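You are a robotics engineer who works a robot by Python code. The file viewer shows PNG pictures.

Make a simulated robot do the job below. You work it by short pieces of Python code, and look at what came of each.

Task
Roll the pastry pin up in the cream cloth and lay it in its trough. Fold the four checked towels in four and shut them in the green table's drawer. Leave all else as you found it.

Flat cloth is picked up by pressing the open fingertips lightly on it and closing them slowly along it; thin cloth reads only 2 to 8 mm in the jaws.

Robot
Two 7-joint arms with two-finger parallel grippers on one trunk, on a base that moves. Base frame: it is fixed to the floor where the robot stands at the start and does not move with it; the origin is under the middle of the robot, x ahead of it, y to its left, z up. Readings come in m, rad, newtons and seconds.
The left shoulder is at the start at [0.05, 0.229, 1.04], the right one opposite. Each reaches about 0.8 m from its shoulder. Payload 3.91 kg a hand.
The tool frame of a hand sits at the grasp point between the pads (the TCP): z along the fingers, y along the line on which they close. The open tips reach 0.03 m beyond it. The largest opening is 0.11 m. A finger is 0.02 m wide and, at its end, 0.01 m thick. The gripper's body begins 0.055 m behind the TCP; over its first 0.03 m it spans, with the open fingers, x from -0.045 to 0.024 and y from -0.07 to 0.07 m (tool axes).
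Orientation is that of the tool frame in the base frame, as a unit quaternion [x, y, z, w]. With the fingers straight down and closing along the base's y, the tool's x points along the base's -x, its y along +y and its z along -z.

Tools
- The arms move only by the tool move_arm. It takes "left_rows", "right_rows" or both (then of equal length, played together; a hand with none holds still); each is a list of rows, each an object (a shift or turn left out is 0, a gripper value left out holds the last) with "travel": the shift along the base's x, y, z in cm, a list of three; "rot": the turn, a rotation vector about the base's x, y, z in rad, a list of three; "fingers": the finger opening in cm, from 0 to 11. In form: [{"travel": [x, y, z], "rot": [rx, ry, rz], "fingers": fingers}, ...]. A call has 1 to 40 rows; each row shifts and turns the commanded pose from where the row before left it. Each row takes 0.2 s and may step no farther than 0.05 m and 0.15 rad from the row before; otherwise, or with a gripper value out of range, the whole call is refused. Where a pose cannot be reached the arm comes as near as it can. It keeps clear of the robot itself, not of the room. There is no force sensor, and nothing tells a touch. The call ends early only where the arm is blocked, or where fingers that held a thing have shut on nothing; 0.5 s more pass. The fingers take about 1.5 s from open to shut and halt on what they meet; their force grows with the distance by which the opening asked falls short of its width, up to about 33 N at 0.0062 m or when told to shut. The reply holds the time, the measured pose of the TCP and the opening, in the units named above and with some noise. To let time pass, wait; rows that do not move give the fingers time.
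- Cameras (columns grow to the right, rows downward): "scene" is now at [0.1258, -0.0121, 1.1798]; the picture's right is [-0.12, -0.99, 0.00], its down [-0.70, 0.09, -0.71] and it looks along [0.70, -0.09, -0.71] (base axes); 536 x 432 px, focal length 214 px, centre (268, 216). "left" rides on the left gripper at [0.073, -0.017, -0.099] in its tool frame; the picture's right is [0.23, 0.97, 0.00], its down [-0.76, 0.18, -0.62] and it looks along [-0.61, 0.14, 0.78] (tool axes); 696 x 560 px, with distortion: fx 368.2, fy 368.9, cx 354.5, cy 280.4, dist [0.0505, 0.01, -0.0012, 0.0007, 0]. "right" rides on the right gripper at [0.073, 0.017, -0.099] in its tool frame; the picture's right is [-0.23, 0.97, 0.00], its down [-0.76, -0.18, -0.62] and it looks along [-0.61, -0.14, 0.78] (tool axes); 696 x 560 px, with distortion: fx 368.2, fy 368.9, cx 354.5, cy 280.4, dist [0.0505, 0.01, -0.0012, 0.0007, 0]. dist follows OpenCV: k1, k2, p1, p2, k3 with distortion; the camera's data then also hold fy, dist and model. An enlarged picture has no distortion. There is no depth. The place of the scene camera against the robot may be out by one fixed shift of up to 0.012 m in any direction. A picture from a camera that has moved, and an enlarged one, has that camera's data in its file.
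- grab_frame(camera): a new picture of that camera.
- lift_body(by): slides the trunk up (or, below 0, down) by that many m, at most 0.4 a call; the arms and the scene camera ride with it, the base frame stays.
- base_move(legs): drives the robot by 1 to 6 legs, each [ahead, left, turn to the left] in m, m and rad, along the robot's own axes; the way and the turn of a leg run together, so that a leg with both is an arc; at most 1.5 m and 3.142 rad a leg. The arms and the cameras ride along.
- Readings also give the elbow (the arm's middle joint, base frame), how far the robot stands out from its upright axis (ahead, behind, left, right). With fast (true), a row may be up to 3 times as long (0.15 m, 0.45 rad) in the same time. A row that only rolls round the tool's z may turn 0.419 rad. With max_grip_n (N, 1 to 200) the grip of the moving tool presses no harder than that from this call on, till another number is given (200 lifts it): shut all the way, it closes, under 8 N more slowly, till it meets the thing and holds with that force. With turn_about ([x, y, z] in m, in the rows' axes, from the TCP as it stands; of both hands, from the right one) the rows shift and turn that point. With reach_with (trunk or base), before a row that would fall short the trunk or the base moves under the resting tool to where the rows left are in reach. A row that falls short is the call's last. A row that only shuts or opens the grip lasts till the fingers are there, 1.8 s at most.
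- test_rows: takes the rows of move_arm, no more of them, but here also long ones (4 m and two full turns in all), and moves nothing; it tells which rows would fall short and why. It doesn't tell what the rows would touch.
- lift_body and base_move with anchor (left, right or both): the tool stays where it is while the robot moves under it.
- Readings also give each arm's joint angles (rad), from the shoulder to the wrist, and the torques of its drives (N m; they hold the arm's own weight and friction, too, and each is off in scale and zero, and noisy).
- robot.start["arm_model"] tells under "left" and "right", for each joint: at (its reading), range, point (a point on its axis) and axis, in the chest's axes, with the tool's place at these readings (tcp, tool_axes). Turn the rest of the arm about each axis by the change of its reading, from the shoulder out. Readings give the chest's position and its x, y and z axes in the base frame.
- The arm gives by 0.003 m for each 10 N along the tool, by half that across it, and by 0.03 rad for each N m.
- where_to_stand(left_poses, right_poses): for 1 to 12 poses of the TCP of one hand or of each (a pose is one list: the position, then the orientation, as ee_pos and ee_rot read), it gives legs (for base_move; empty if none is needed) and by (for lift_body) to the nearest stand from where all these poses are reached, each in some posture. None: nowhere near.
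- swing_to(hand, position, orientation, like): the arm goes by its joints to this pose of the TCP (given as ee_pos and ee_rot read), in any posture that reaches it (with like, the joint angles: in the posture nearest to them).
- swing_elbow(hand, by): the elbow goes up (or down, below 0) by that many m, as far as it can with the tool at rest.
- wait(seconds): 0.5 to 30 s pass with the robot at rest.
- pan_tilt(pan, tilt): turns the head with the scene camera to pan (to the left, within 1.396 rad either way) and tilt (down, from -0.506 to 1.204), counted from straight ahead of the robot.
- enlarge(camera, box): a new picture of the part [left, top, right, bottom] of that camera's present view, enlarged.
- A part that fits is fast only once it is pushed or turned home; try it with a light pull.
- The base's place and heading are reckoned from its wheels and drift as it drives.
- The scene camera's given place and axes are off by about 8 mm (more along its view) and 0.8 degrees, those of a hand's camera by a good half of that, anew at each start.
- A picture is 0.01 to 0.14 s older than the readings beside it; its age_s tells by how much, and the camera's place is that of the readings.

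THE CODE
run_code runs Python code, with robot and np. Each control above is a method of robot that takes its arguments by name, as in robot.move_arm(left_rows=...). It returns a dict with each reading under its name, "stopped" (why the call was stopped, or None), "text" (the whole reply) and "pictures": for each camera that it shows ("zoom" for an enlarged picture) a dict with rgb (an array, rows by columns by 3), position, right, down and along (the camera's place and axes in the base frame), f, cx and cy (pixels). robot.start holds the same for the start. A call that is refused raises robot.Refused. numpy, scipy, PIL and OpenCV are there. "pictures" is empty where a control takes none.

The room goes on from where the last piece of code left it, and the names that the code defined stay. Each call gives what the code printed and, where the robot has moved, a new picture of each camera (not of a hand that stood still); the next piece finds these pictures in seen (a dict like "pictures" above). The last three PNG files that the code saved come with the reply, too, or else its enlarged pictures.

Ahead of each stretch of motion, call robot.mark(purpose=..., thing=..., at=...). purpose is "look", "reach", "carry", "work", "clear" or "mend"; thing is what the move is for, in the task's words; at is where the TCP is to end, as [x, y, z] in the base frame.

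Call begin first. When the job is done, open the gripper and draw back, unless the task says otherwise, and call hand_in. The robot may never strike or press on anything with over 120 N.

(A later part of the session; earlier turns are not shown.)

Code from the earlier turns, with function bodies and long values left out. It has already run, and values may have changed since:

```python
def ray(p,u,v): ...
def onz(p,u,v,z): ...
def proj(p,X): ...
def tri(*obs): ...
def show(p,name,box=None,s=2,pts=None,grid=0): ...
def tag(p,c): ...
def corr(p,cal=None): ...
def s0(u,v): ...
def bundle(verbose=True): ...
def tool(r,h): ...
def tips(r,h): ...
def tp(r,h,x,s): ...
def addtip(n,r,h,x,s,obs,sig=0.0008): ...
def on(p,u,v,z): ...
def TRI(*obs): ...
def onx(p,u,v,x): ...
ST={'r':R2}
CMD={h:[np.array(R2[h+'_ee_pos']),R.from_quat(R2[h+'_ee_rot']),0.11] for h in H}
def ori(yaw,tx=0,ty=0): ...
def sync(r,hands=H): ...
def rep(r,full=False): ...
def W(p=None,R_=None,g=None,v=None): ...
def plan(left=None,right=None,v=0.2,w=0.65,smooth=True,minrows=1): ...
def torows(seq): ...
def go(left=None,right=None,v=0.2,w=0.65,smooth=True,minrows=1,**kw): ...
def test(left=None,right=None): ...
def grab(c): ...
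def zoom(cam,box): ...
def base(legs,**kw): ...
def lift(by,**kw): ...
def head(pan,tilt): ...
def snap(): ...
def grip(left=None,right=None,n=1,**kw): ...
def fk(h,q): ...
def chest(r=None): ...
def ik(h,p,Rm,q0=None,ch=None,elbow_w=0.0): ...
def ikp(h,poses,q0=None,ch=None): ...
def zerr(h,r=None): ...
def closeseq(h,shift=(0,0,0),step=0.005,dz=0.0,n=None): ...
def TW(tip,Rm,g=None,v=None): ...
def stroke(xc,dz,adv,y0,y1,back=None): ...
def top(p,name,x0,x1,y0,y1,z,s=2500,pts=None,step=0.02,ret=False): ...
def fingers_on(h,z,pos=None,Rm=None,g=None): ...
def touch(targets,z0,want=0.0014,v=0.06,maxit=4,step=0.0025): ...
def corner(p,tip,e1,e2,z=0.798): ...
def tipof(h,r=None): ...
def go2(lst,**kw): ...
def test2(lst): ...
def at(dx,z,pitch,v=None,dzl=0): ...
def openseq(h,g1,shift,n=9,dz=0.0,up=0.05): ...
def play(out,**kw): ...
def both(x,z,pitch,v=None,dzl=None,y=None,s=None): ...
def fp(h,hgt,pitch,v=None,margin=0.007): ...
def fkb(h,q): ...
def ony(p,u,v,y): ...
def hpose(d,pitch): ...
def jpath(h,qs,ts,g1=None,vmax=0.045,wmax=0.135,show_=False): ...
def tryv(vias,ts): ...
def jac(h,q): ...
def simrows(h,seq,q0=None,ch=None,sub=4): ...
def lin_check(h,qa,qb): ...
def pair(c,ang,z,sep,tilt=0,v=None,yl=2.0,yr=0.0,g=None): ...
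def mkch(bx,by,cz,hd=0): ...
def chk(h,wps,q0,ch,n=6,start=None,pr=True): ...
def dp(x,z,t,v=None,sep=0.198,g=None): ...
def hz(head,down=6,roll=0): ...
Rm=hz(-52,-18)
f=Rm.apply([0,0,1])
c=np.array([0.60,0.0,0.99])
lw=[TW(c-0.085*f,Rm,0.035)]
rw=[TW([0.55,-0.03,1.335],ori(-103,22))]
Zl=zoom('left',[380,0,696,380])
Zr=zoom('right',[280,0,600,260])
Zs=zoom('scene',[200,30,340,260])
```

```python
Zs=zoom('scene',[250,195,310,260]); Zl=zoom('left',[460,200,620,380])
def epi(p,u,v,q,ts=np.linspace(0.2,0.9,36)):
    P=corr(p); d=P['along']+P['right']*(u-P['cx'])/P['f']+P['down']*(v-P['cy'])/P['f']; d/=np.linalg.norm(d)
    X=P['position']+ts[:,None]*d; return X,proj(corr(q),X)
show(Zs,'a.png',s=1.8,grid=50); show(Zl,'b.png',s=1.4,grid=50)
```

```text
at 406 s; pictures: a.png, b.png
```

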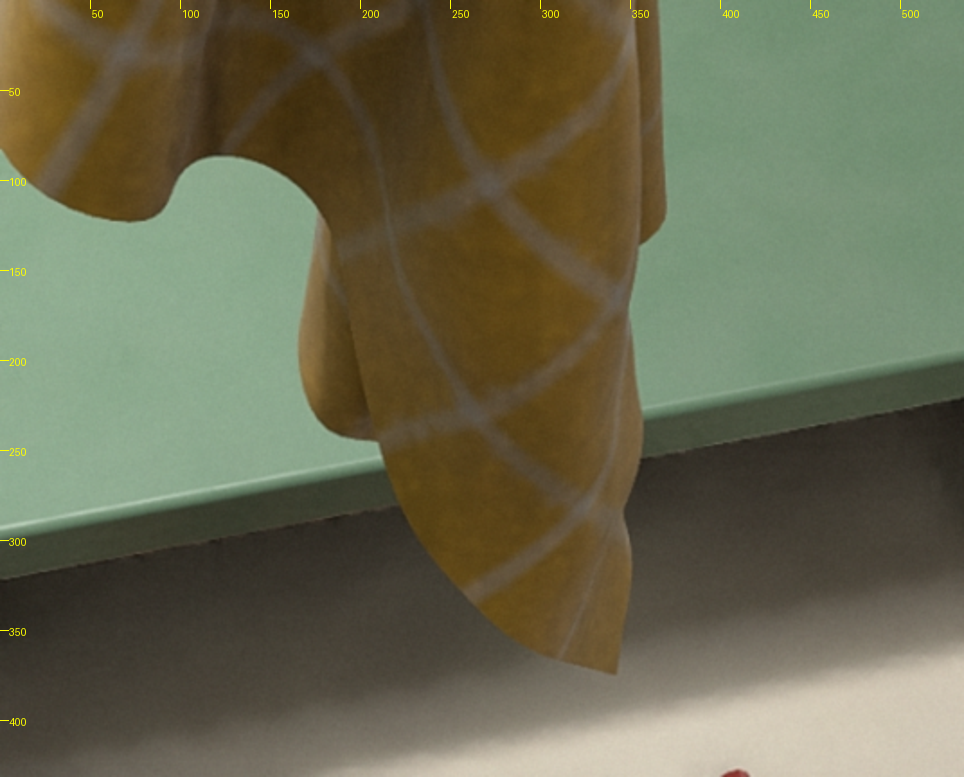

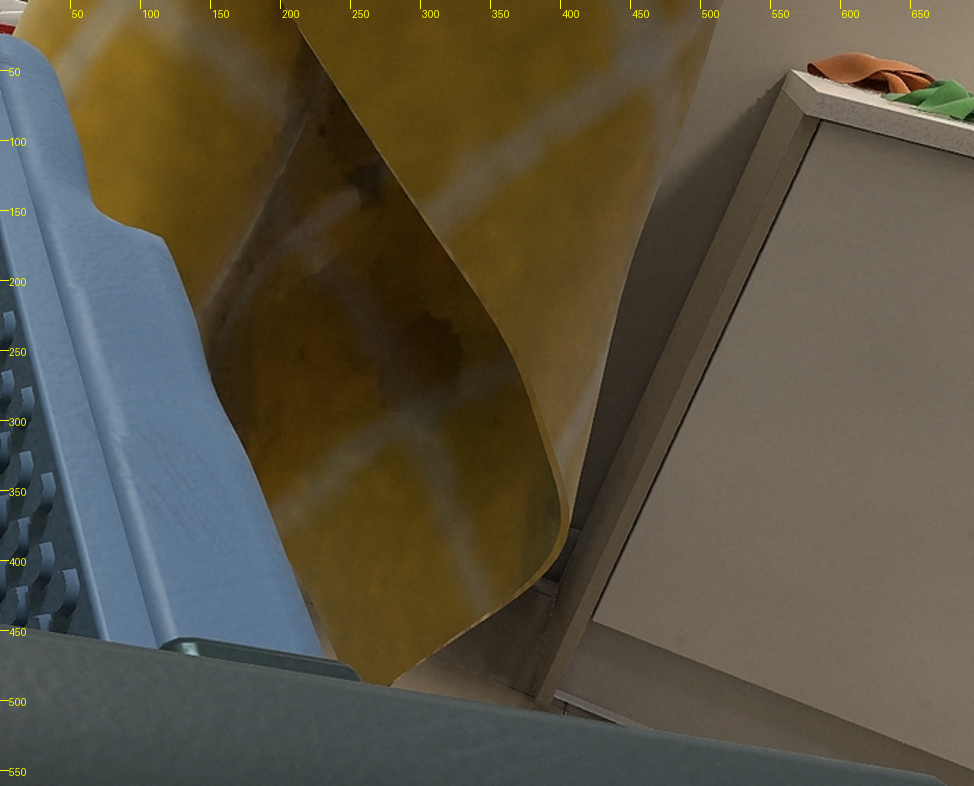

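```python
for a,b in (((310,366),(346,440)),((260,332),(401,340)),((212,247),(308,162)),((326,284),(297,300)),((262,229),(455,50))):
    print(TRI((Zs,*a),(Zl,*b)))
X,uv=epi(Zs,343,374,Zl,np.linspace(0.58,0.72,15))
for x,u in zip(X,uv): print(x.round(3),u.round(0))
```

```text
(array([ 0.4747, -0.0879,  0.8881]), [0.0021, 0.0021])
(array([ 0.4735, -0.0636,  0.922 ]), [0.0013, 0.0013])
(array([ 0.4997, -0.0478,  0.9524]), [0.0022, 0.0022])
(array([ 0.4975, -0.0992,  0.913 ]), [0.0007, 0.0007])
(array([ 0.4847, -0.0646,  0.9787]), [0.0018, 0.0018])
[ 0.439 -0.089  0.932] [616. 336.]
[ 0.444 -0.092  0.924] [570. 360.]
[ 0.449 -0.094  0.916] [526. 382.]
[ 0.454 -0.096  0.907] [485. 404.]
[ 0.459 -0.098  0.899] [446. 424.]
[ 0.464 -0.1    0.89 ] [409. 444.]
[ 0.469 -0.102  0.882] [374. 462.]
[ 0.474 -0.104  0.873] [340. 480.]
[ 0.479 -0.106  0.865] [308. 496.]
[ 0.484 -0.108  0.857] [278. 512.]
[ 0.489 -0.11   0.848] [249. 527.]
[ 0.494 -0.112  0.84 ] [221. 542.]
[ 0.499 -0.114  0.831] [194. 556.]
[ 0.504 -0.116  0.823] [169. 569.]
[ 0.509 -0.118  0.815] [144. 582.]
at 406 s; pictures: none, as the robot has not moved
```

```python
dlt=np.array([0.03,0.0,0.06])
G=np.array([0.4997,-0.110,0.8825])+dlt
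for hd,dn in ((-45,-28),(-52,-25)):
    Rm=hz(hd,dn); f=Rm.apply([0,0,1])
    chk('left',[TW(G-0.07*f,Rm),TW(G,Rm)],ST['r']['left_joint angles'],chest(),start=dict(p=CMD['left'][0],R=CMD['left'][1]))
chk('right',[W(CMD['right'][0]+dlt,ori(-103,22))],ST['r']['right_joint angles'],chest(),start=dict(p=CMD['right'][0],R=CMD['right'][1]))
Rm=hz(-48,-26); f=Rm.apply([0,0,1])
test(left=[TW(G-0.07*f,Rm),TW(G,Rm)],right=[W(CMD['right'][0]+dlt)])
```

```text
left [ 0.467 -0.048  0.896] [ 0.14 -0.27 -0.37  0.76 -0.48  1.09 -2.91] [np.float64(0.0), np.float64(0.0), array([0.143, 0.199, 0.985])]
  left [ 0.511 -0.091  0.928] [ 0.31 -0.35 -0.4   0.61 -0.41  1.02 -2.95] [np.float64(0.001), np.float64(0.006), array([0.189, 0.174, 1.007])]
  left [ 0.474 -0.039  0.9  ] [ 0.15 -0.17 -0.46  0.87 -0.52  1.   -2.74] [np.float64(0.0), np.float64(0.0), array([0.148, 0.226, 0.979])]
  left [ 0.513 -0.089  0.93 ] [ 0.31 -0.3  -0.44  0.7  -0.51  0.96 -2.77] [np.float64(0.0), np.float64(0.0), array([0.19 , 0.19 , 1.002])]
  right [ 0.569 -0.03   1.423] [ 2.15  0.27 -1.42  1.1  -1.49  1.84  2.65] [np.float64(0.0), np.float64(0.0), array([ 0.338, -0.234,  1.447])]
left hand would fall short: row 2 (row 2: the arm would meet the robot's body; short by 0.044 m and 0.017 rad; another posture of the arm reaches the last pose; with reach_with the robot looks for a place from which the rows are in reach)
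at 406 s; pictures: scene
```

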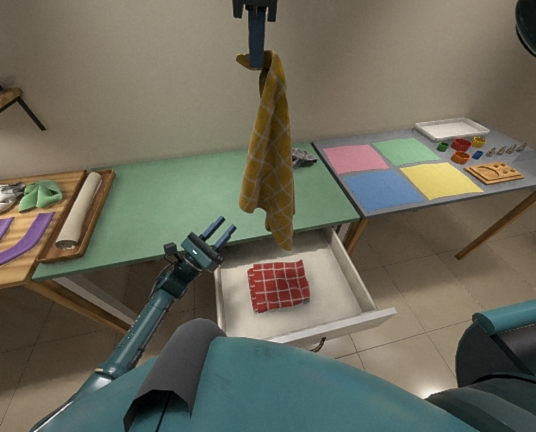

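```python
dlt=np.array([0.03,0.10,0.07])
G=np.array([0.4997,-0.110,0.8825])+dlt
Rm=hz(-50,-22); f=Rm.apply([0,0,1])
chk('left',[TW(G-0.07*f,Rm),TW(G,Rm)],ST['r']['left_joint angles'],chest(),start=dict(p=CMD['left'][0],R=CMD['left'][1]))
chk('right',[W(CMD['right'][0]+dlt,ori(-103,22))],ST['r']['right_joint angles'],chest(),start=dict(p=CMD['right'][0],R=CMD['right'][1]))
test(left=[TW(G-0.07*f,Rm),TW(G,Rm)],right=[W(CMD['right'][0]+dlt)])
print(tipof('left'),G-0.07*f)
```

```text
left [0.47  0.061 0.915] [ 0.01  0.07 -0.43  1.24 -0.51  0.87 -2.55] [np.float64(0.0), np.float64(0.0), array([0.104, 0.302, 0.967])]
  left [0.512 0.011 0.941] [ 0.14 -0.03 -0.46  1.15 -0.53  0.78 -2.55] [np.float64(0.0), np.float64(0.0), array([0.144, 0.269, 0.972])]
  right [0.569 0.07  1.433] [ 2.19 -0.05 -1.43  0.76 -1.5   1.83  2.64] [np.float64(0.0), np.float64(0.0), array([ 0.335, -0.134,  1.459])]
every row is in reach
[0.55009193 0.06419913 0.96431243] [0.48798124 0.03971848 0.92627754]
at 406 s; pictures: scene
```

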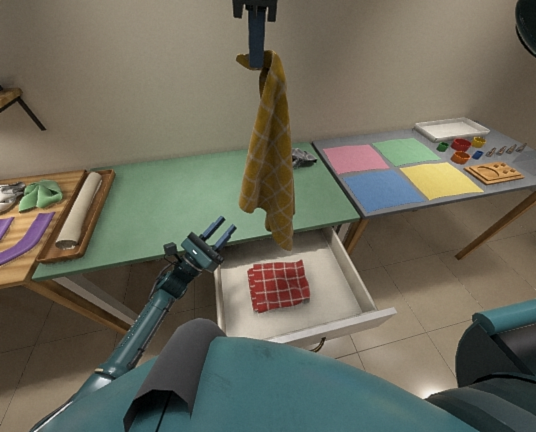

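```python
robot.mark(purpose='reach',thing='yellow checked towel, lowest corner',at=list(G-0.03*f))
go(left=[TW(G-0.07*f,Rm,0.04)],right=[W(CMD['right'][0]+dlt)],v=0.08)
robot.wait(seconds=1.0)
Zs=zoom('scene',[190,175,280,255]); show(Zs,'a.png',s=1.8,grid=50)
Zl=zoom('left',[230,0,530,260]); show(Zl,'b.png',s=1.3,grid=50)
```

```text
t 408.4 stopped=None base=[0.0346, 0.0546, 0.004] chest z 1.277
 left [0.4699 0.0613 0.9161] err [-0.2  0.3  1.1] mm, 0.002 rad, grip 0.0394, q [0.0, 0.07, -0.42, 1.24, -0.52, 0.87, -2.54]
 right [0.5678 0.0696 1.4337] err [-1.  -0.4  0.9] mm, 0.003 rad, grip 0.0027, q [2.19, -0.05, -1.43, 0.77, -1.5, 1.83, 2.65]
 ! left joints allow a turn about the tool's z of: [0.524, -6.283] | right joints allow a turn about the tool's z of: [0.349, -5.585]
at 412 s; pictures: scene, right, left, a.png, b.png
```

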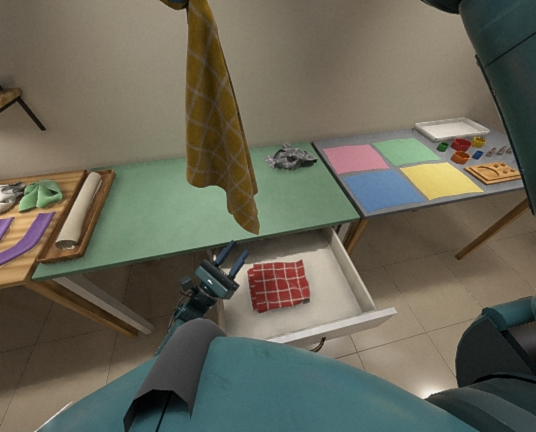

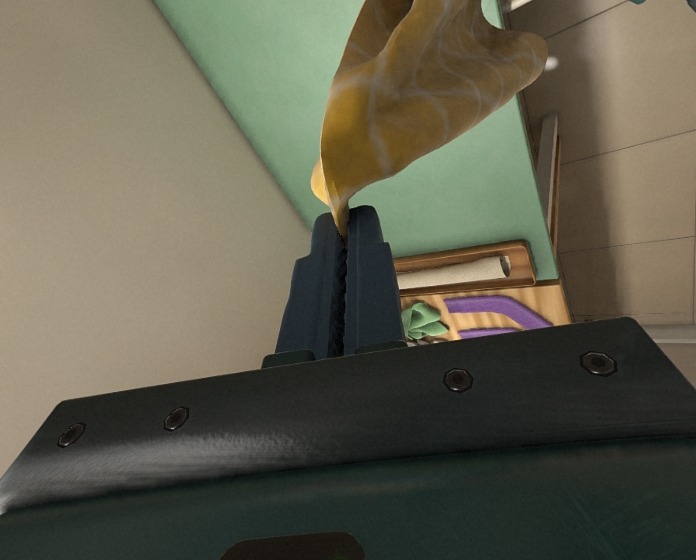

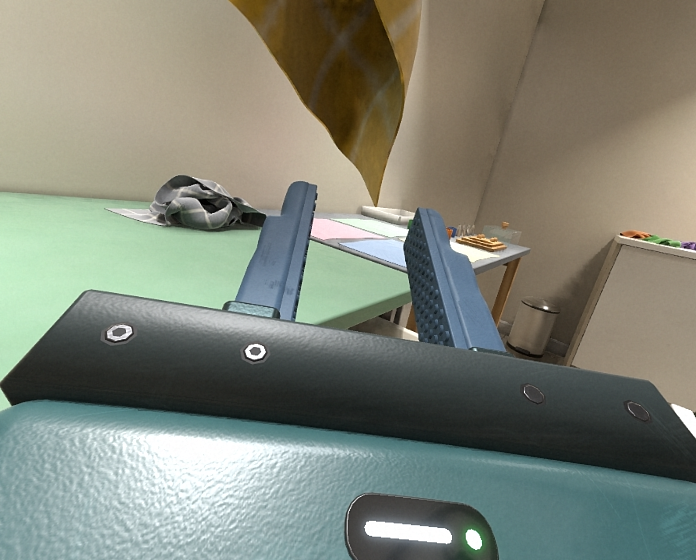

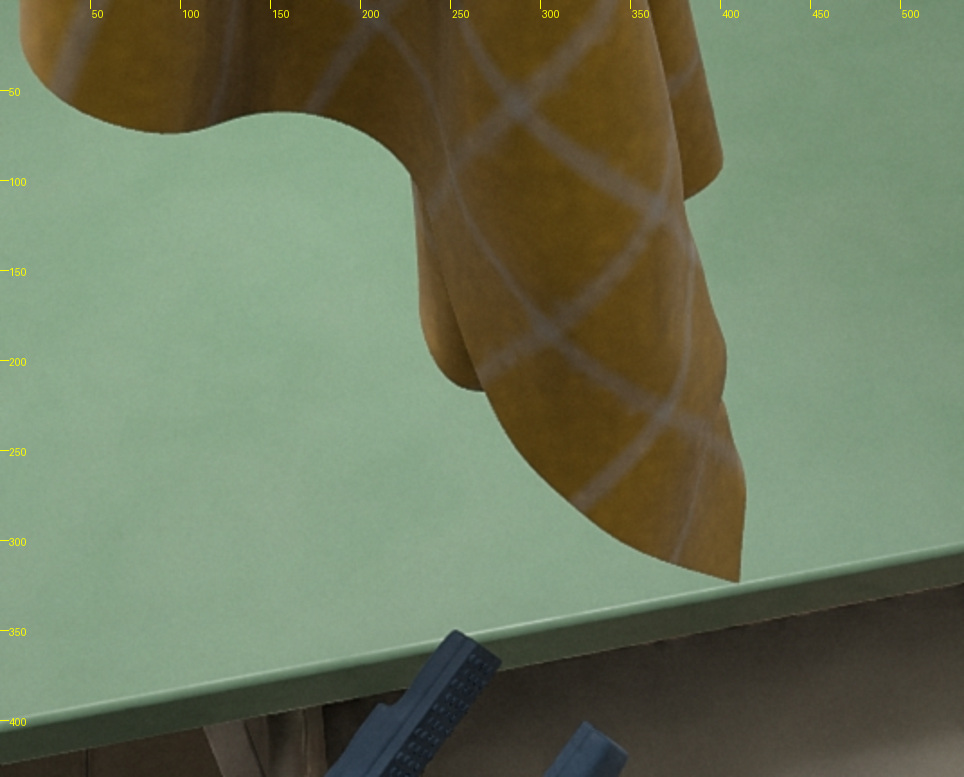

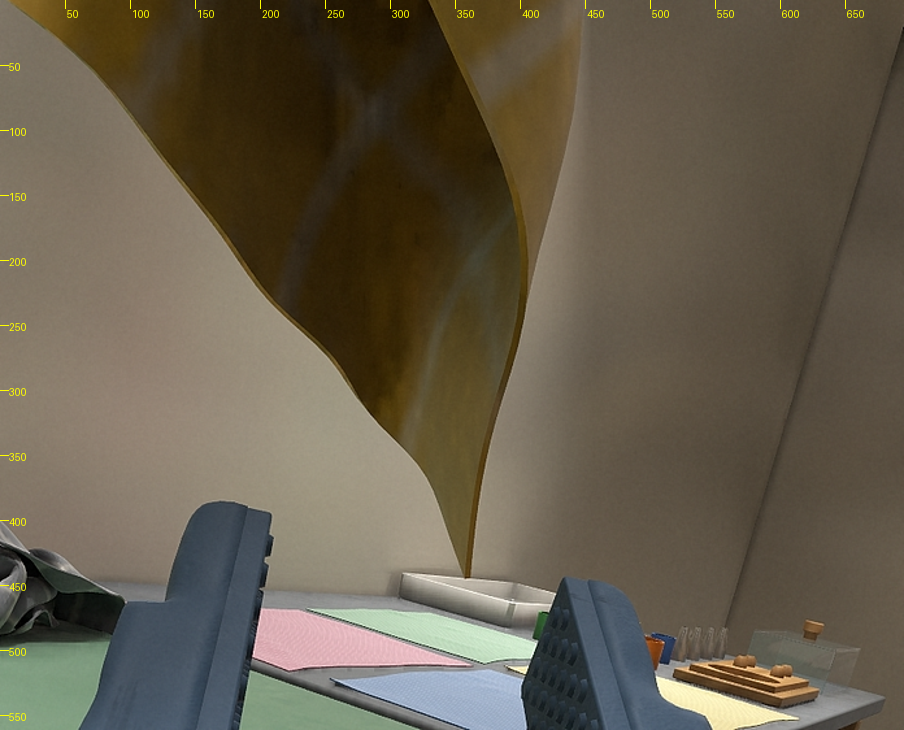

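```python
T0=TRI((Zs,411,323),(Zl,359,443)); P1=TRI((Zs,376,312),(Zl,385,308)); S1=TRI((Zs,412,252),(Zl,312,342)); Q=TRI((Zs,391,236),(Zl,365,205))
print(T0,P1,S1,Q)
def intool(h,X): return CMD[h][1].inv().apply(np.array(X)-CMD[h][0])-[0,0,0.03]
for n,X in (('tip',T0),('P1',P1),('S1',S1),('Q',Q)): print(n,intool('left',X[0]).round(4))
print(np.linalg.norm(T0[0]-P1[0]),np.linalg.norm(T0[0]-S1[0]))
# check of the triangulation on the finger tips themselves
print(intool('left',TRI((Zs,253,349),(Zl,186,388))[0]).round(4))
```

```text
(array([ 0.5136, -0.0205,  0.9286]), [0.0024, 0.0024]) (array([ 5.023e-01, -5.000e-04,  9.595e-01]), [0.0036, 0.0036]) (array([ 0.5406, -0.0271,  0.9519]), [0.0008, 0.0008]) (array([ 0.5253, -0.0146,  0.9849]), [0.0006, 0.0006])
tip [-0.0213  0.0191  0.0589]
P1 [0.0158 0.0149 0.0495]
S1 [-0.0081  0.0026  0.0884]
Q [0.0298 0.0063 0.0828]
0.038503246616356936 0.036269132881832186
[ 0.0129 -0.0263 -0.0018]
at 412 s; pictures: none, as the robot has not moved
```

```python
Rm=CMD['left'][1]; p0=CMD['left'][0].copy()
go(left=[W(p0+Rm.apply([0.001,0.012,0.035])),W(p0+Rm.apply([0.001,0.011,0.079]))],v=0.07)
Zl=zoom('left',[230,60,530,320]); show(Zl,'b.png',s=1.3,grid=50)
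grip(left=0)
Zs=zoom('scene',[200,185,290,265]); show(Zs,'a.png',s=1.8,grid=50)
```

```text
t 414.6 stopped=None base=[0.0346, 0.0546, 0.006] chest z 1.277
 left [ 5.083e-01 -8.000e-04  9.467e-01] err [-0.2  1.1  1.1] mm, 0.002 rad, grip 0.0394, q [0.14, -0.04, -0.51, 1.16, -0.49, 0.75, -2.59]
 right [0.5678 0.0697 1.4336] err [-1.  -0.3  0.8] mm, 0.006 rad, grip 0.0027, q [2.19, -0.05, -1.43, 0.77, -1.5, 1.83, 2.65]
 ! left joints allow a turn about the tool's z of: [0.0, -6.283]
t 415.8 stopped=None base=[0.0346, 0.0546, 0.006] chest z 1.277
 left [ 5.084e-01 -9.000e-04  9.467e-01] err [-0.1  1.   1.1] mm, 0.004 rad, grip 0.0019, q [0.14, -0.04, -0.51, 1.16, -0.49, 0.75, -2.59]
 right [0.5677 0.0699 1.4336] err [-1.1 -0.1  0.8] mm, 0.006 rad, grip 0.0027, q [2.19, -0.05, -1.43, 0.77, -1.5, 1.83, 2.65]
 ! left joints allow a turn about the tool's z of: [0.0, -6.283]
at 417 s; pictures: scene, left, b.png, a.png
```

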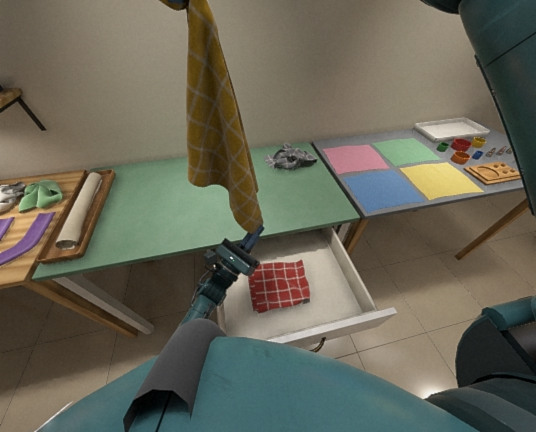

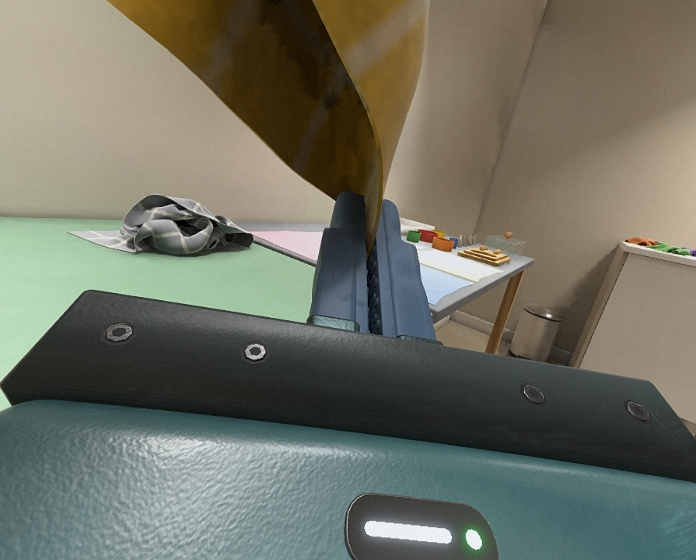

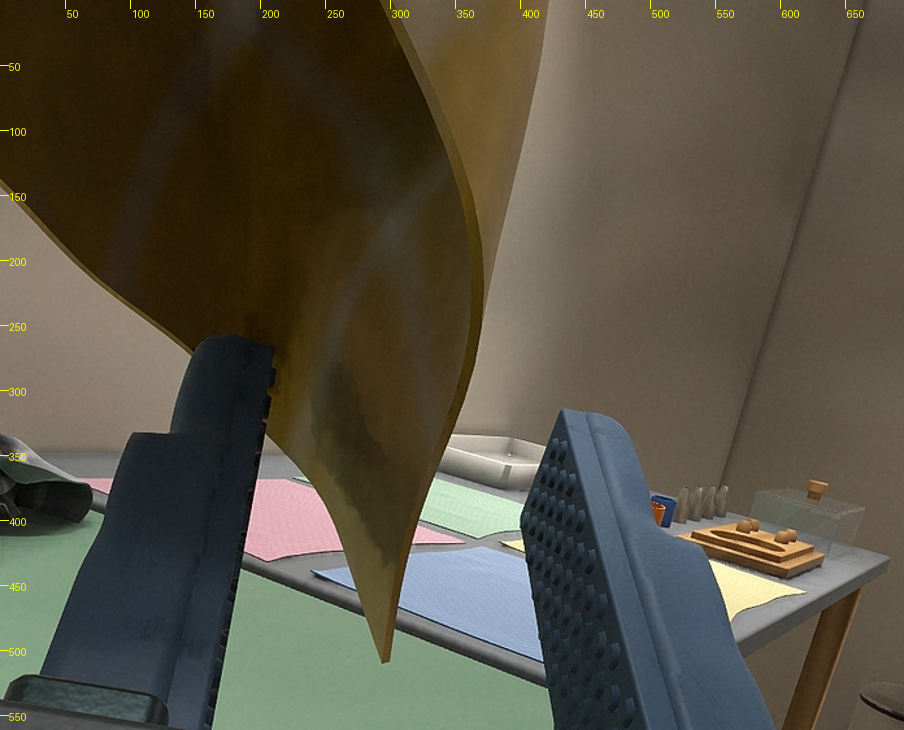

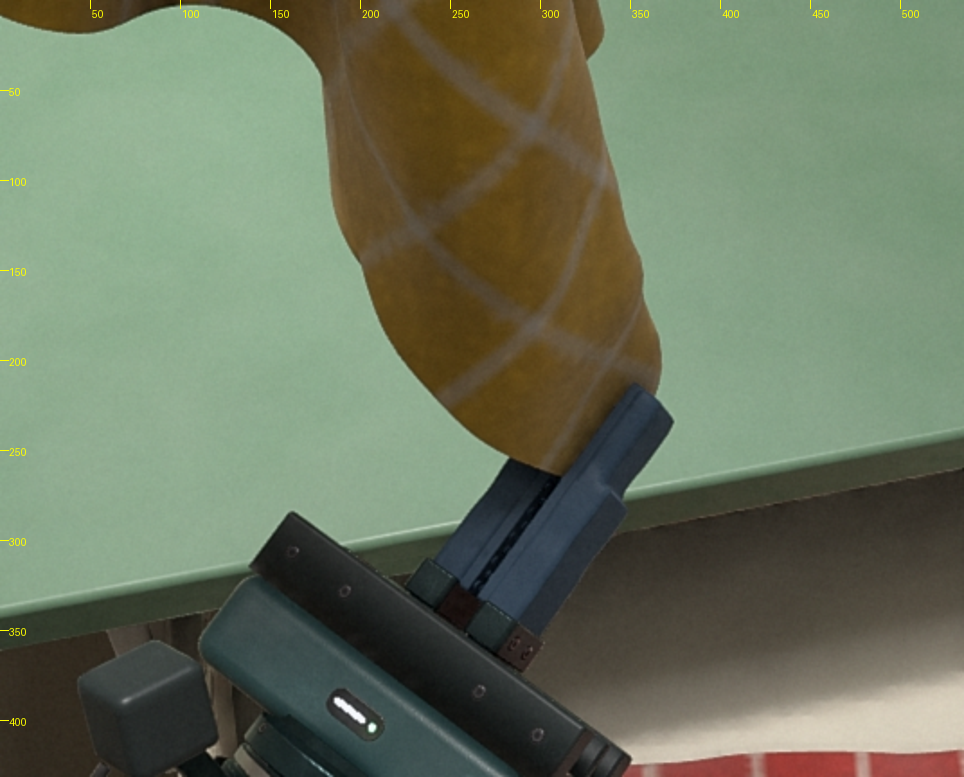

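```python
print(hz(-90,6,90).as_matrix().round(2))
lw=[TW([0.53,0.02,1.0],hz(-58,-10,-30)),TW([0.53,0.09,1.10],hz(-72,10,-85)),TW([0.52,0.10,1.22],hz(-80,30,-135)),TW([0.52,0.07,1.33],hz(-85,45,-180))]
rw=[TW([0.56,-0.04,1.39],ori(-90,22)),TW([0.54,-0.14,1.34],ori(-60,22)),TW([0.53,-0.20,1.26],ori(-25,22,5)),TW([0.52,-0.20,1.17],ori(10,20,15))]
chk('left',lw,ST['r']['left_joint angles'],chest(),start=dict(p=CMD['left'][0],R=CMD['left'][1]))
chk('right',rw,ST['r']['right_joint angles'],chest(),start=dict(p=CMD['right'][0],R=CMD['right'][1]))
test(left=lw,right=rw)
```

```text
[[-1.   -0.    0.  ]
 [-0.    0.1  -0.99]
 [ 0.   -0.99 -0.1 ]]
  left [0.514 0.045 0.995] [ 0.32  0.4  -0.83  1.54 -0.31  0.38 -1.79] [np.float64(0.0), np.float64(0.0), array([0.188, 0.396, 1.005])]
  left [0.521 0.118 1.105] [ 1.37  0.9  -1.76  1.83  0.17  0.31 -0.54] [np.float64(0.0), np.float64(0.0), array([0.285, 0.52 , 1.231])]
  left [0.515 0.126 1.235] [ 2.38  0.62 -2.52  1.82  0.33  0.58  0.73] [np.float64(0.0), np.float64(0.0), array([0.273, 0.459, 1.454])]
  left [0.518 0.091 1.351] [ 2.61  0.32 -2.52  1.49  0.18  0.98  1.92] [np.float64(0.0), np.float64(0.0), array([0.249, 0.375, 1.525])]
  right [ 0.549 -0.04   1.418] [ 2.15  0.35 -1.4   1.24 -1.47  1.86  2.49] [np.float64(0.0), np.float64(0.0), array([ 0.334, -0.257,  1.443])]
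  right [ 0.529 -0.14   1.368] [ 2.06  0.7  -1.38  1.58 -1.49  1.83  1.95] [np.float64(0.0), np.float64(0.0), array([ 0.305, -0.354,  1.398])]
  right [ 0.519 -0.203  1.288] [ 1.9   1.   -1.38  1.8  -1.51  1.66  1.27] [np.float64(0.0), np.float64(0.0), array([ 0.261, -0.419,  1.34 ])]
  right [ 0.51  -0.208  1.197] [ 1.69  1.17 -1.41  1.93 -1.49  1.37  0.61] [np.float64(0.0), np.float64(0.0), array([ 0.226, -0.447,  1.297])]
every row is in reach
at 417 s; pictures: scene
```

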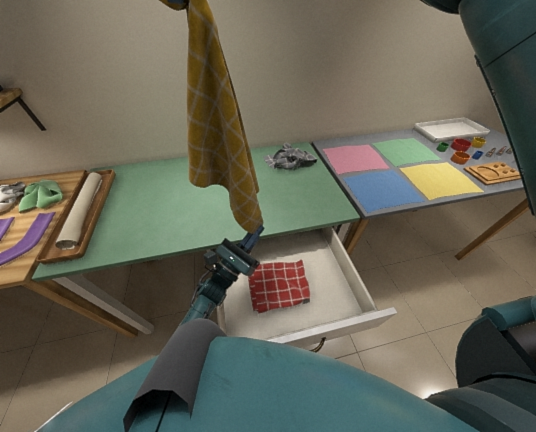

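```python
lw=[TW([0.54,0.03,1.0],hz(-78,-10,-25)),TW([0.54,0.09,1.10],hz(-95,10,-85)),TW([0.53,0.10,1.22],hz(-95,30,-135)),TW([0.52,0.07,1.33],hz(-92,45,-180))]
chk('left',lw,ST['r']['left_joint angles'],chest(),start=dict(p=CMD['left'][0],R=CMD['left'][1]))
test(left=lw,right=rw)
robot.mark(purpose='work',thing='yellow checked towel, hand over to hang it by a flat corner',at=[0.52,0.09,1.35])
go(left=lw,right=rw,v=0.2,w=0.7)
Zs=zoom('scene',[130,20,400,290]); show(Zs,'a.png',s=1.8,grid=50)
```

```text
left [0.534 0.059 0.995] [ 0.57  0.41 -0.93  1.24 -0.43  0.84 -1.59] [np.float64(0.0), np.float64(0.0), array([0.249, 0.398, 1.038])]
  left [0.543 0.119 1.105] [ 1.2   0.71 -1.43  1.38 -0.36  0.97 -0.16] [np.float64(0.0), np.float64(0.0), array([0.316, 0.475, 1.189])]
  left [0.532 0.126 1.235] [ 1.84  0.74 -1.8   1.54 -0.42  0.97  1.13] [np.float64(0.0), np.float64(0.0), array([0.317, 0.484, 1.338])]
  left [0.521 0.091 1.351] [ 2.31  0.5  -2.04  1.4  -0.31  1.12  2.17] [np.float64(0.0), np.float64(0.0), array([0.298, 0.42 , 1.459])]
every row is in reach
t 423.7 stopped=None base=[0.0346, 0.0546, 0.006] chest z 1.278
 left [0.5216 0.0922 1.3516] err [0.9 1.  0.4] mm, 0.002 rad, grip 0.0019, q [2.3, 0.5, -2.03, 1.4, -0.32, 1.13, 2.17]
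 right [ 0.5089 -0.2086  1.1981] err [-1.  -1.   0.9] mm, 0.006 rad, grip 0.0027, q [1.72, 1.18, -1.45, 1.93, -1.48, 1.36, 0.6]
 ! left joints allow a turn about the tool's z of: [5.585, -1.222] | right joints allow a turn about the tool's z of: [2.269, -3.491]
at 425 s; pictures: scene, right, left, a.png
```

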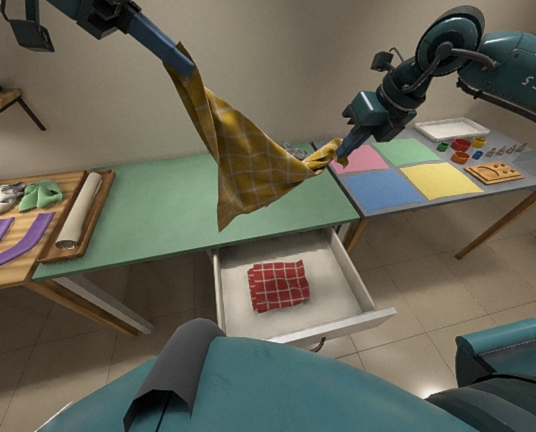

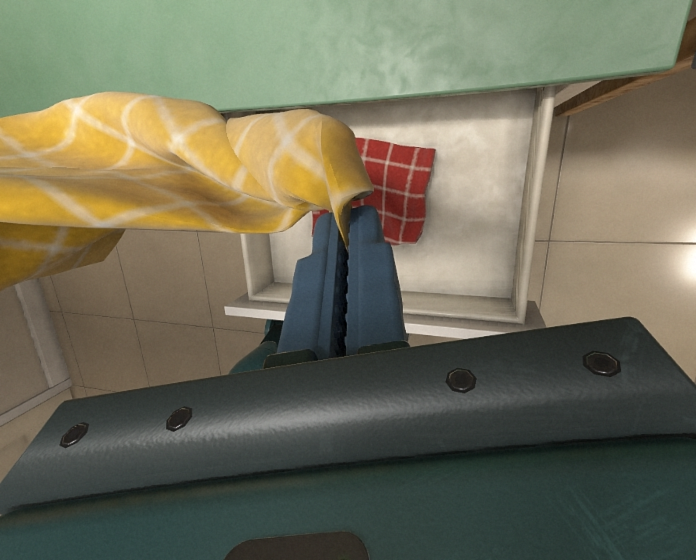

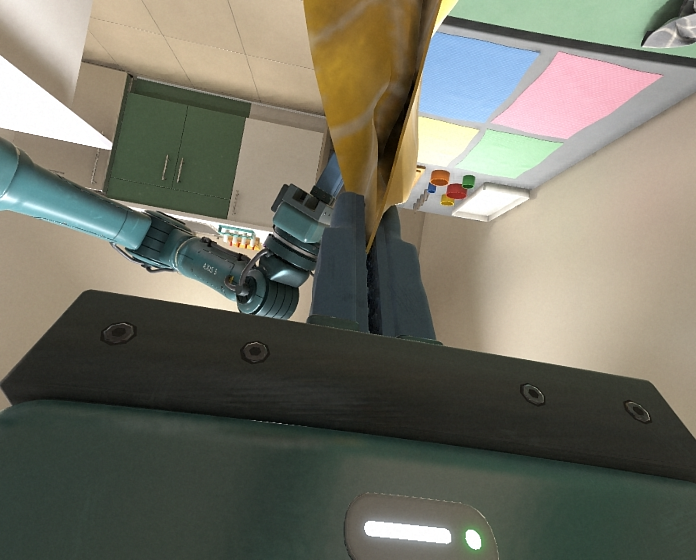

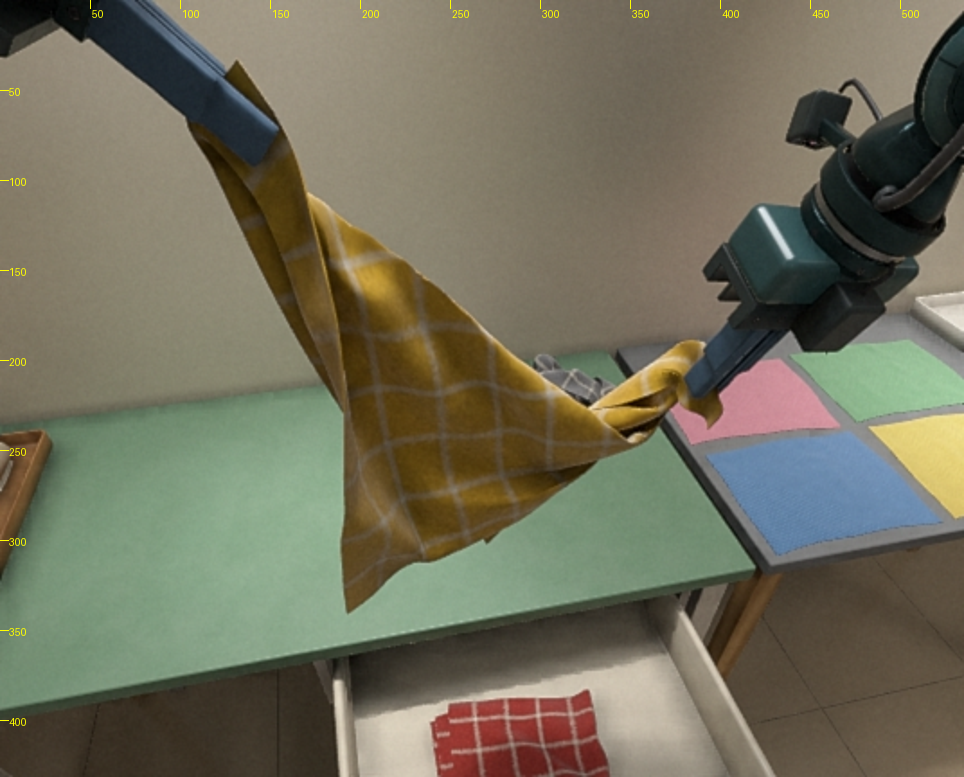

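```python
rw=[TW([0.52,-0.20,1.165],ori(14,20,17),0.04),TW([0.51,-0.17,1.10],ori(55,10,45),0.04),TW([0.50,-0.11,1.04],hz(82,10),0.04)]
chk('right',rw,ST['r']['right_joint angles'],chest(),start=dict(p=CMD['right'][0],R=CMD['right'][1]))
test(right=rw)
robot.mark(purpose='reach',thing='yellow checked towel, second corner',at=[0.50,-0.14,1.04])
grip(right=0.035)
go(right=rw[1:],v=0.15,w=0.6)
robot.wait(seconds=1.5)
Zs=zoom('scene',[130,30,310,290]); show(Zs,'a.png',s=2,grid=50)
```

```text
right [ 0.51  -0.209  1.192] [ 1.7   1.19 -1.45  1.93 -1.46  1.32  0.51] [np.float64(0.0), np.float64(0.0), array([ 0.22 , -0.45 ,  1.297])]
  right [ 0.505 -0.191  1.121] [ 1.37  1.24 -1.4   1.76 -0.98  1.06 -0.62] [np.float64(0.0), np.float64(0.0), array([ 0.205, -0.456,  1.257])]
  right [ 0.496 -0.139  1.045] [ 0.8   1.09 -1.17  1.57 -0.35  0.94 -1.81] [np.float64(0.0), np.float64(0.0), array([ 0.207, -0.436,  1.171])]
every row is in reach
t 426.1 stopped=None base=[0.0346, 0.0546, 0.006] chest z 1.278
 left [0.5214 0.0924 1.3516] err [0.7 1.2 0.4] mm, 0.002 rad, grip 0.0019, q [2.3, 0.5, -2.03, 1.4, -0.32, 1.13, 2.17]
 right [ 0.5088 -0.2084  1.1984] err [-1.1 -0.8  1.2] mm, 0.006 rad, grip 0.0346, q [1.72, 1.18, -1.45, 1.93, -1.48, 1.36, 0.6]
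 ! right joints allow a turn about the tool's z of: [2.269, -3.491]
t 430.1 stopped=None base=[0.0346, 0.0546, 0.004] chest z 1.276
 left [0.5214 0.0922 1.3517] err [0.7 1.  0.5] mm, 0.002 rad, grip 0.0019, q [2.3, 0.5, -2.03, 1.4, -0.32, 1.13, 2.17]
 right [ 0.4946 -0.1399  1.0462] err [-1.3 -0.6  1. ] mm, 0.004 rad, grip 0.0405, q [0.83, 1.1, -1.21, 1.58, -0.32, 0.94, -1.82]
 ! right joints allow a turn about the tool's z of: [5.411, -1.571]
at 433 s; pictures: scene, right, a.png
```

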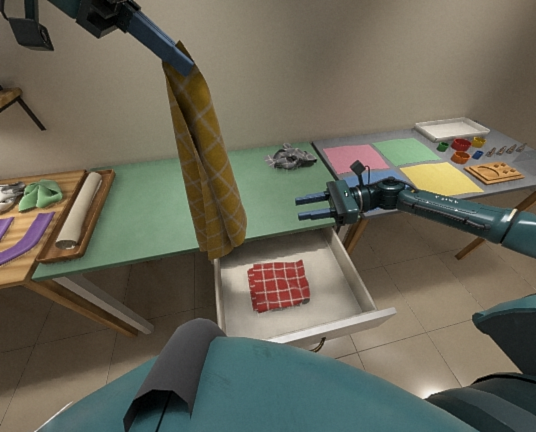

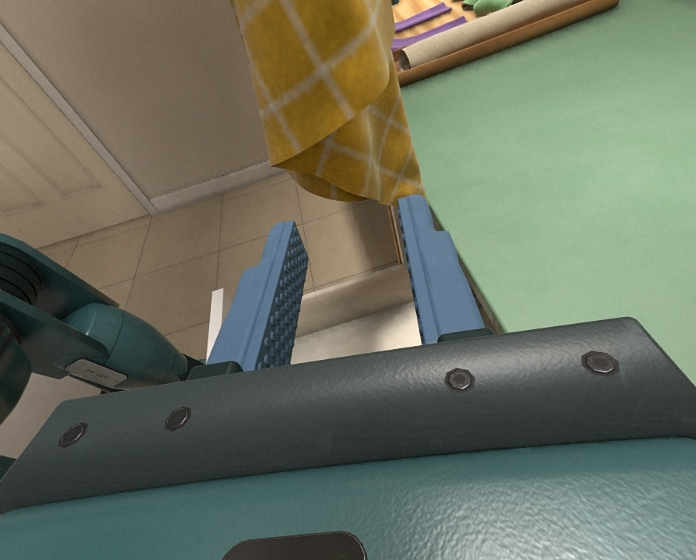

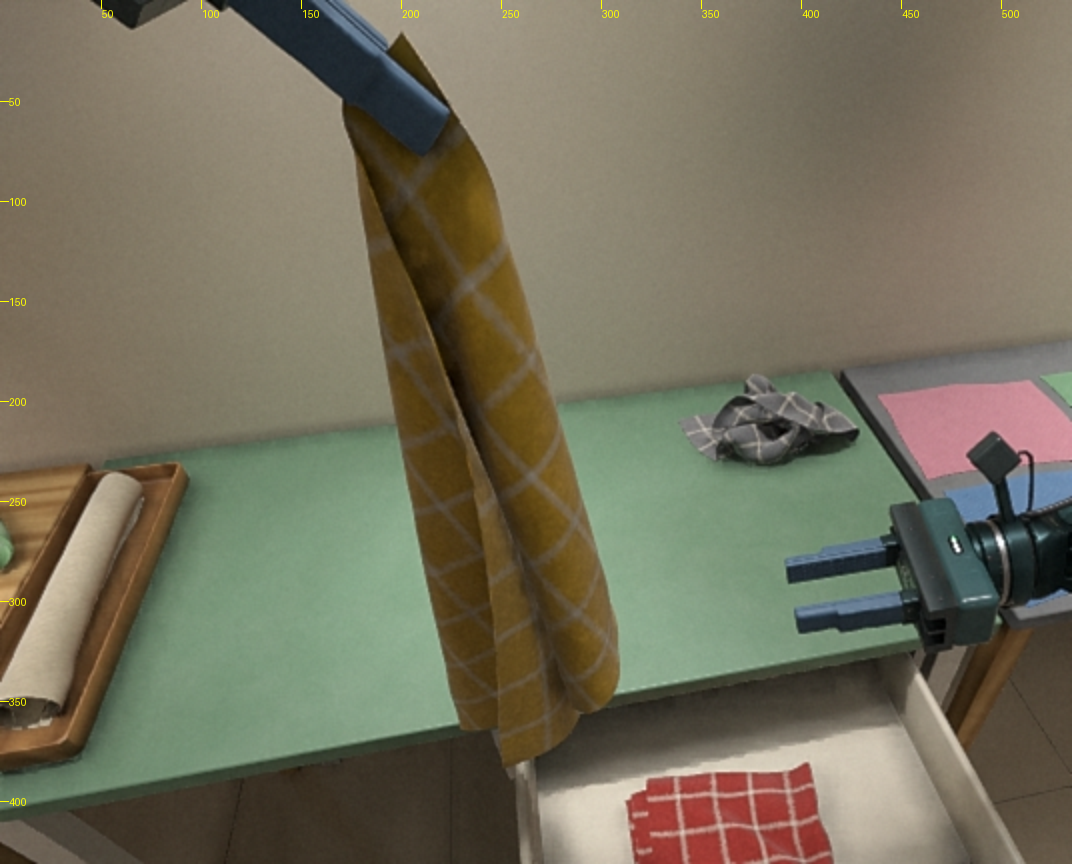

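```python
L=grab('left'); show(L,'a.png',s=1.4,grid=50)
Zr=zoom('right',[220,0,480,220]); show(Zr,'b.png',s=1.3,grid=50)
```

```text
at 435 s; pictures: a.png, b.png
```

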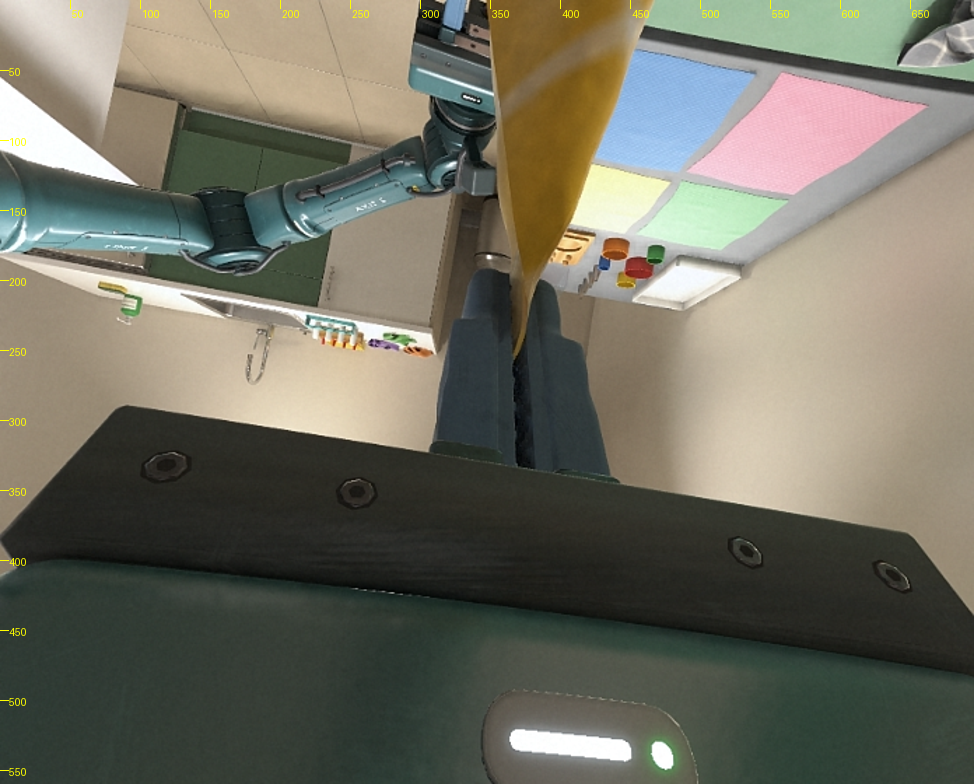

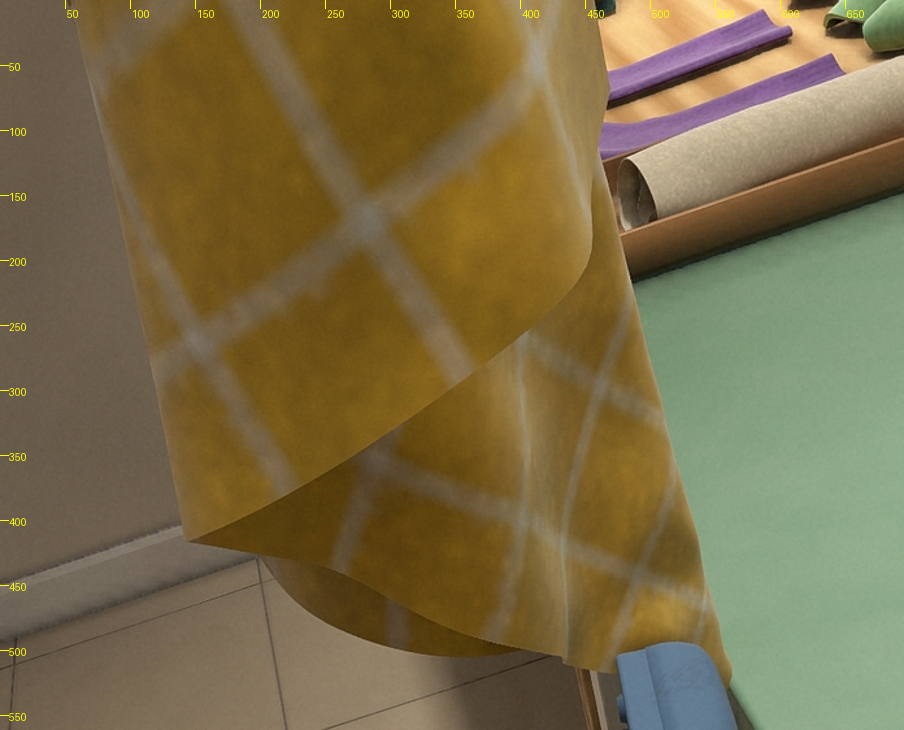

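```python
for uv in ((200,33),(226,60),(245,95),(255,135),(265,170),(300,290),(210,77),(171,55)): print(uv,onx(corr(Zs),*uv,0.523).round(3))
print(tipof('left'))
RT=hz(88,12)
rw=[TW([0.515,-0.07,1.22],RT,0.05),TW([0.527,-0.01,1.295],RT,0.055)]
chk('right',rw+[TW([0.522,0.07,1.295],RT),TW([0.522,0.05,1.05],RT)],ST['r']['right_joint angles'],chest(),start=dict(p=CMD['right'][0],R=CMD['right'][1]))
test(right=rw+[TW([0.522,0.07,1.295],RT),TW([0.522,0.05,1.05],RT)])
```

```text
(200, 33) [0.523 0.071 1.364]
(226, 60) [0.523 0.055 1.345]
(245, 95) [0.523 0.045 1.317]
(255, 135) [0.523 0.043 1.281]
(265, 170) [0.523 0.039 1.244]
(300, 290) [0.523 0.02  1.056]
(210, 77) [0.523 0.072 1.333]
(171, 55) [0.523 0.099 1.35 ]
[0.52065748 0.07099922 1.33048737]
  right [ 0.514 -0.099  1.226] [ 1.27  1.07 -1.2   1.68 -0.46  1.   -1.29] [np.float64(0.0), np.float64(0.0), array([ 0.247, -0.432,  1.234])]
  right [ 0.526 -0.039  1.301] [ 1.47  0.91 -1.23  1.66 -0.54  0.93 -1.05] [np.float64(0.0), np.float64(0.0), array([ 0.291, -0.404,  1.262])]
  right [0.521 0.041 1.301] [ 1.52  0.76 -1.3   1.69 -0.63  0.74 -0.94] [np.float64(0.0), np.float64(0.0), array([ 0.325, -0.368,  1.27 ])]
  right [0.521 0.021 1.056] [ 0.97  0.73 -1.27  1.54 -0.6   0.75 -1.54] [np.float64(0.0), np.float64(0.0), array([ 0.291, -0.361,  1.143])]
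every row is in reach
at 435 s; pictures: scene
```

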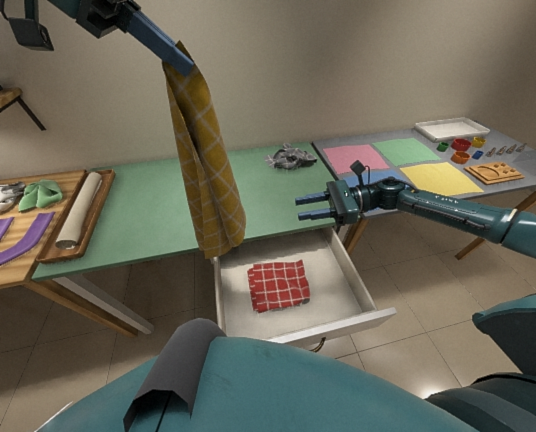

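```python
rw=[TW([0.515,-0.06,1.22],RT,0.05),TW([0.529,0.005,1.305],RT,0.055)]
robot.mark(purpose='reach',thing='yellow checked towel, short edge',at=[0.525,0.04,1.31])
go(right=rw,v=0.18)
Zr=zoom('right',[200,0,520,280]); show(Zr,'b.png',s=1.3,grid=50)
Zs=zoom('scene',[150,20,290,140]); show(Zs,'a.png',s=1.8,grid=50)
```

```text
t 437.7 stopped=None base=[0.0346, 0.0546, 0.004] chest z 1.277
 left [0.5213 0.0923 1.3516] err [0.6 1.1 0.4] mm, 0.002 rad, grip 0.0019, q [2.3, 0.5, -2.03, 1.4, -0.32, 1.13, 2.17]
 right [ 0.527  -0.0244  1.313 ] err [-1.  -0.1  1.8] mm, 0.008 rad, grip 0.0551, q [1.51, 0.88, -1.25, 1.65, -0.54, 0.91, -1.02]
 ! right joints allow a turn about the tool's z of: [4.887, -2.269]
at 438 s; pictures: scene, right, b.png, a.png
```

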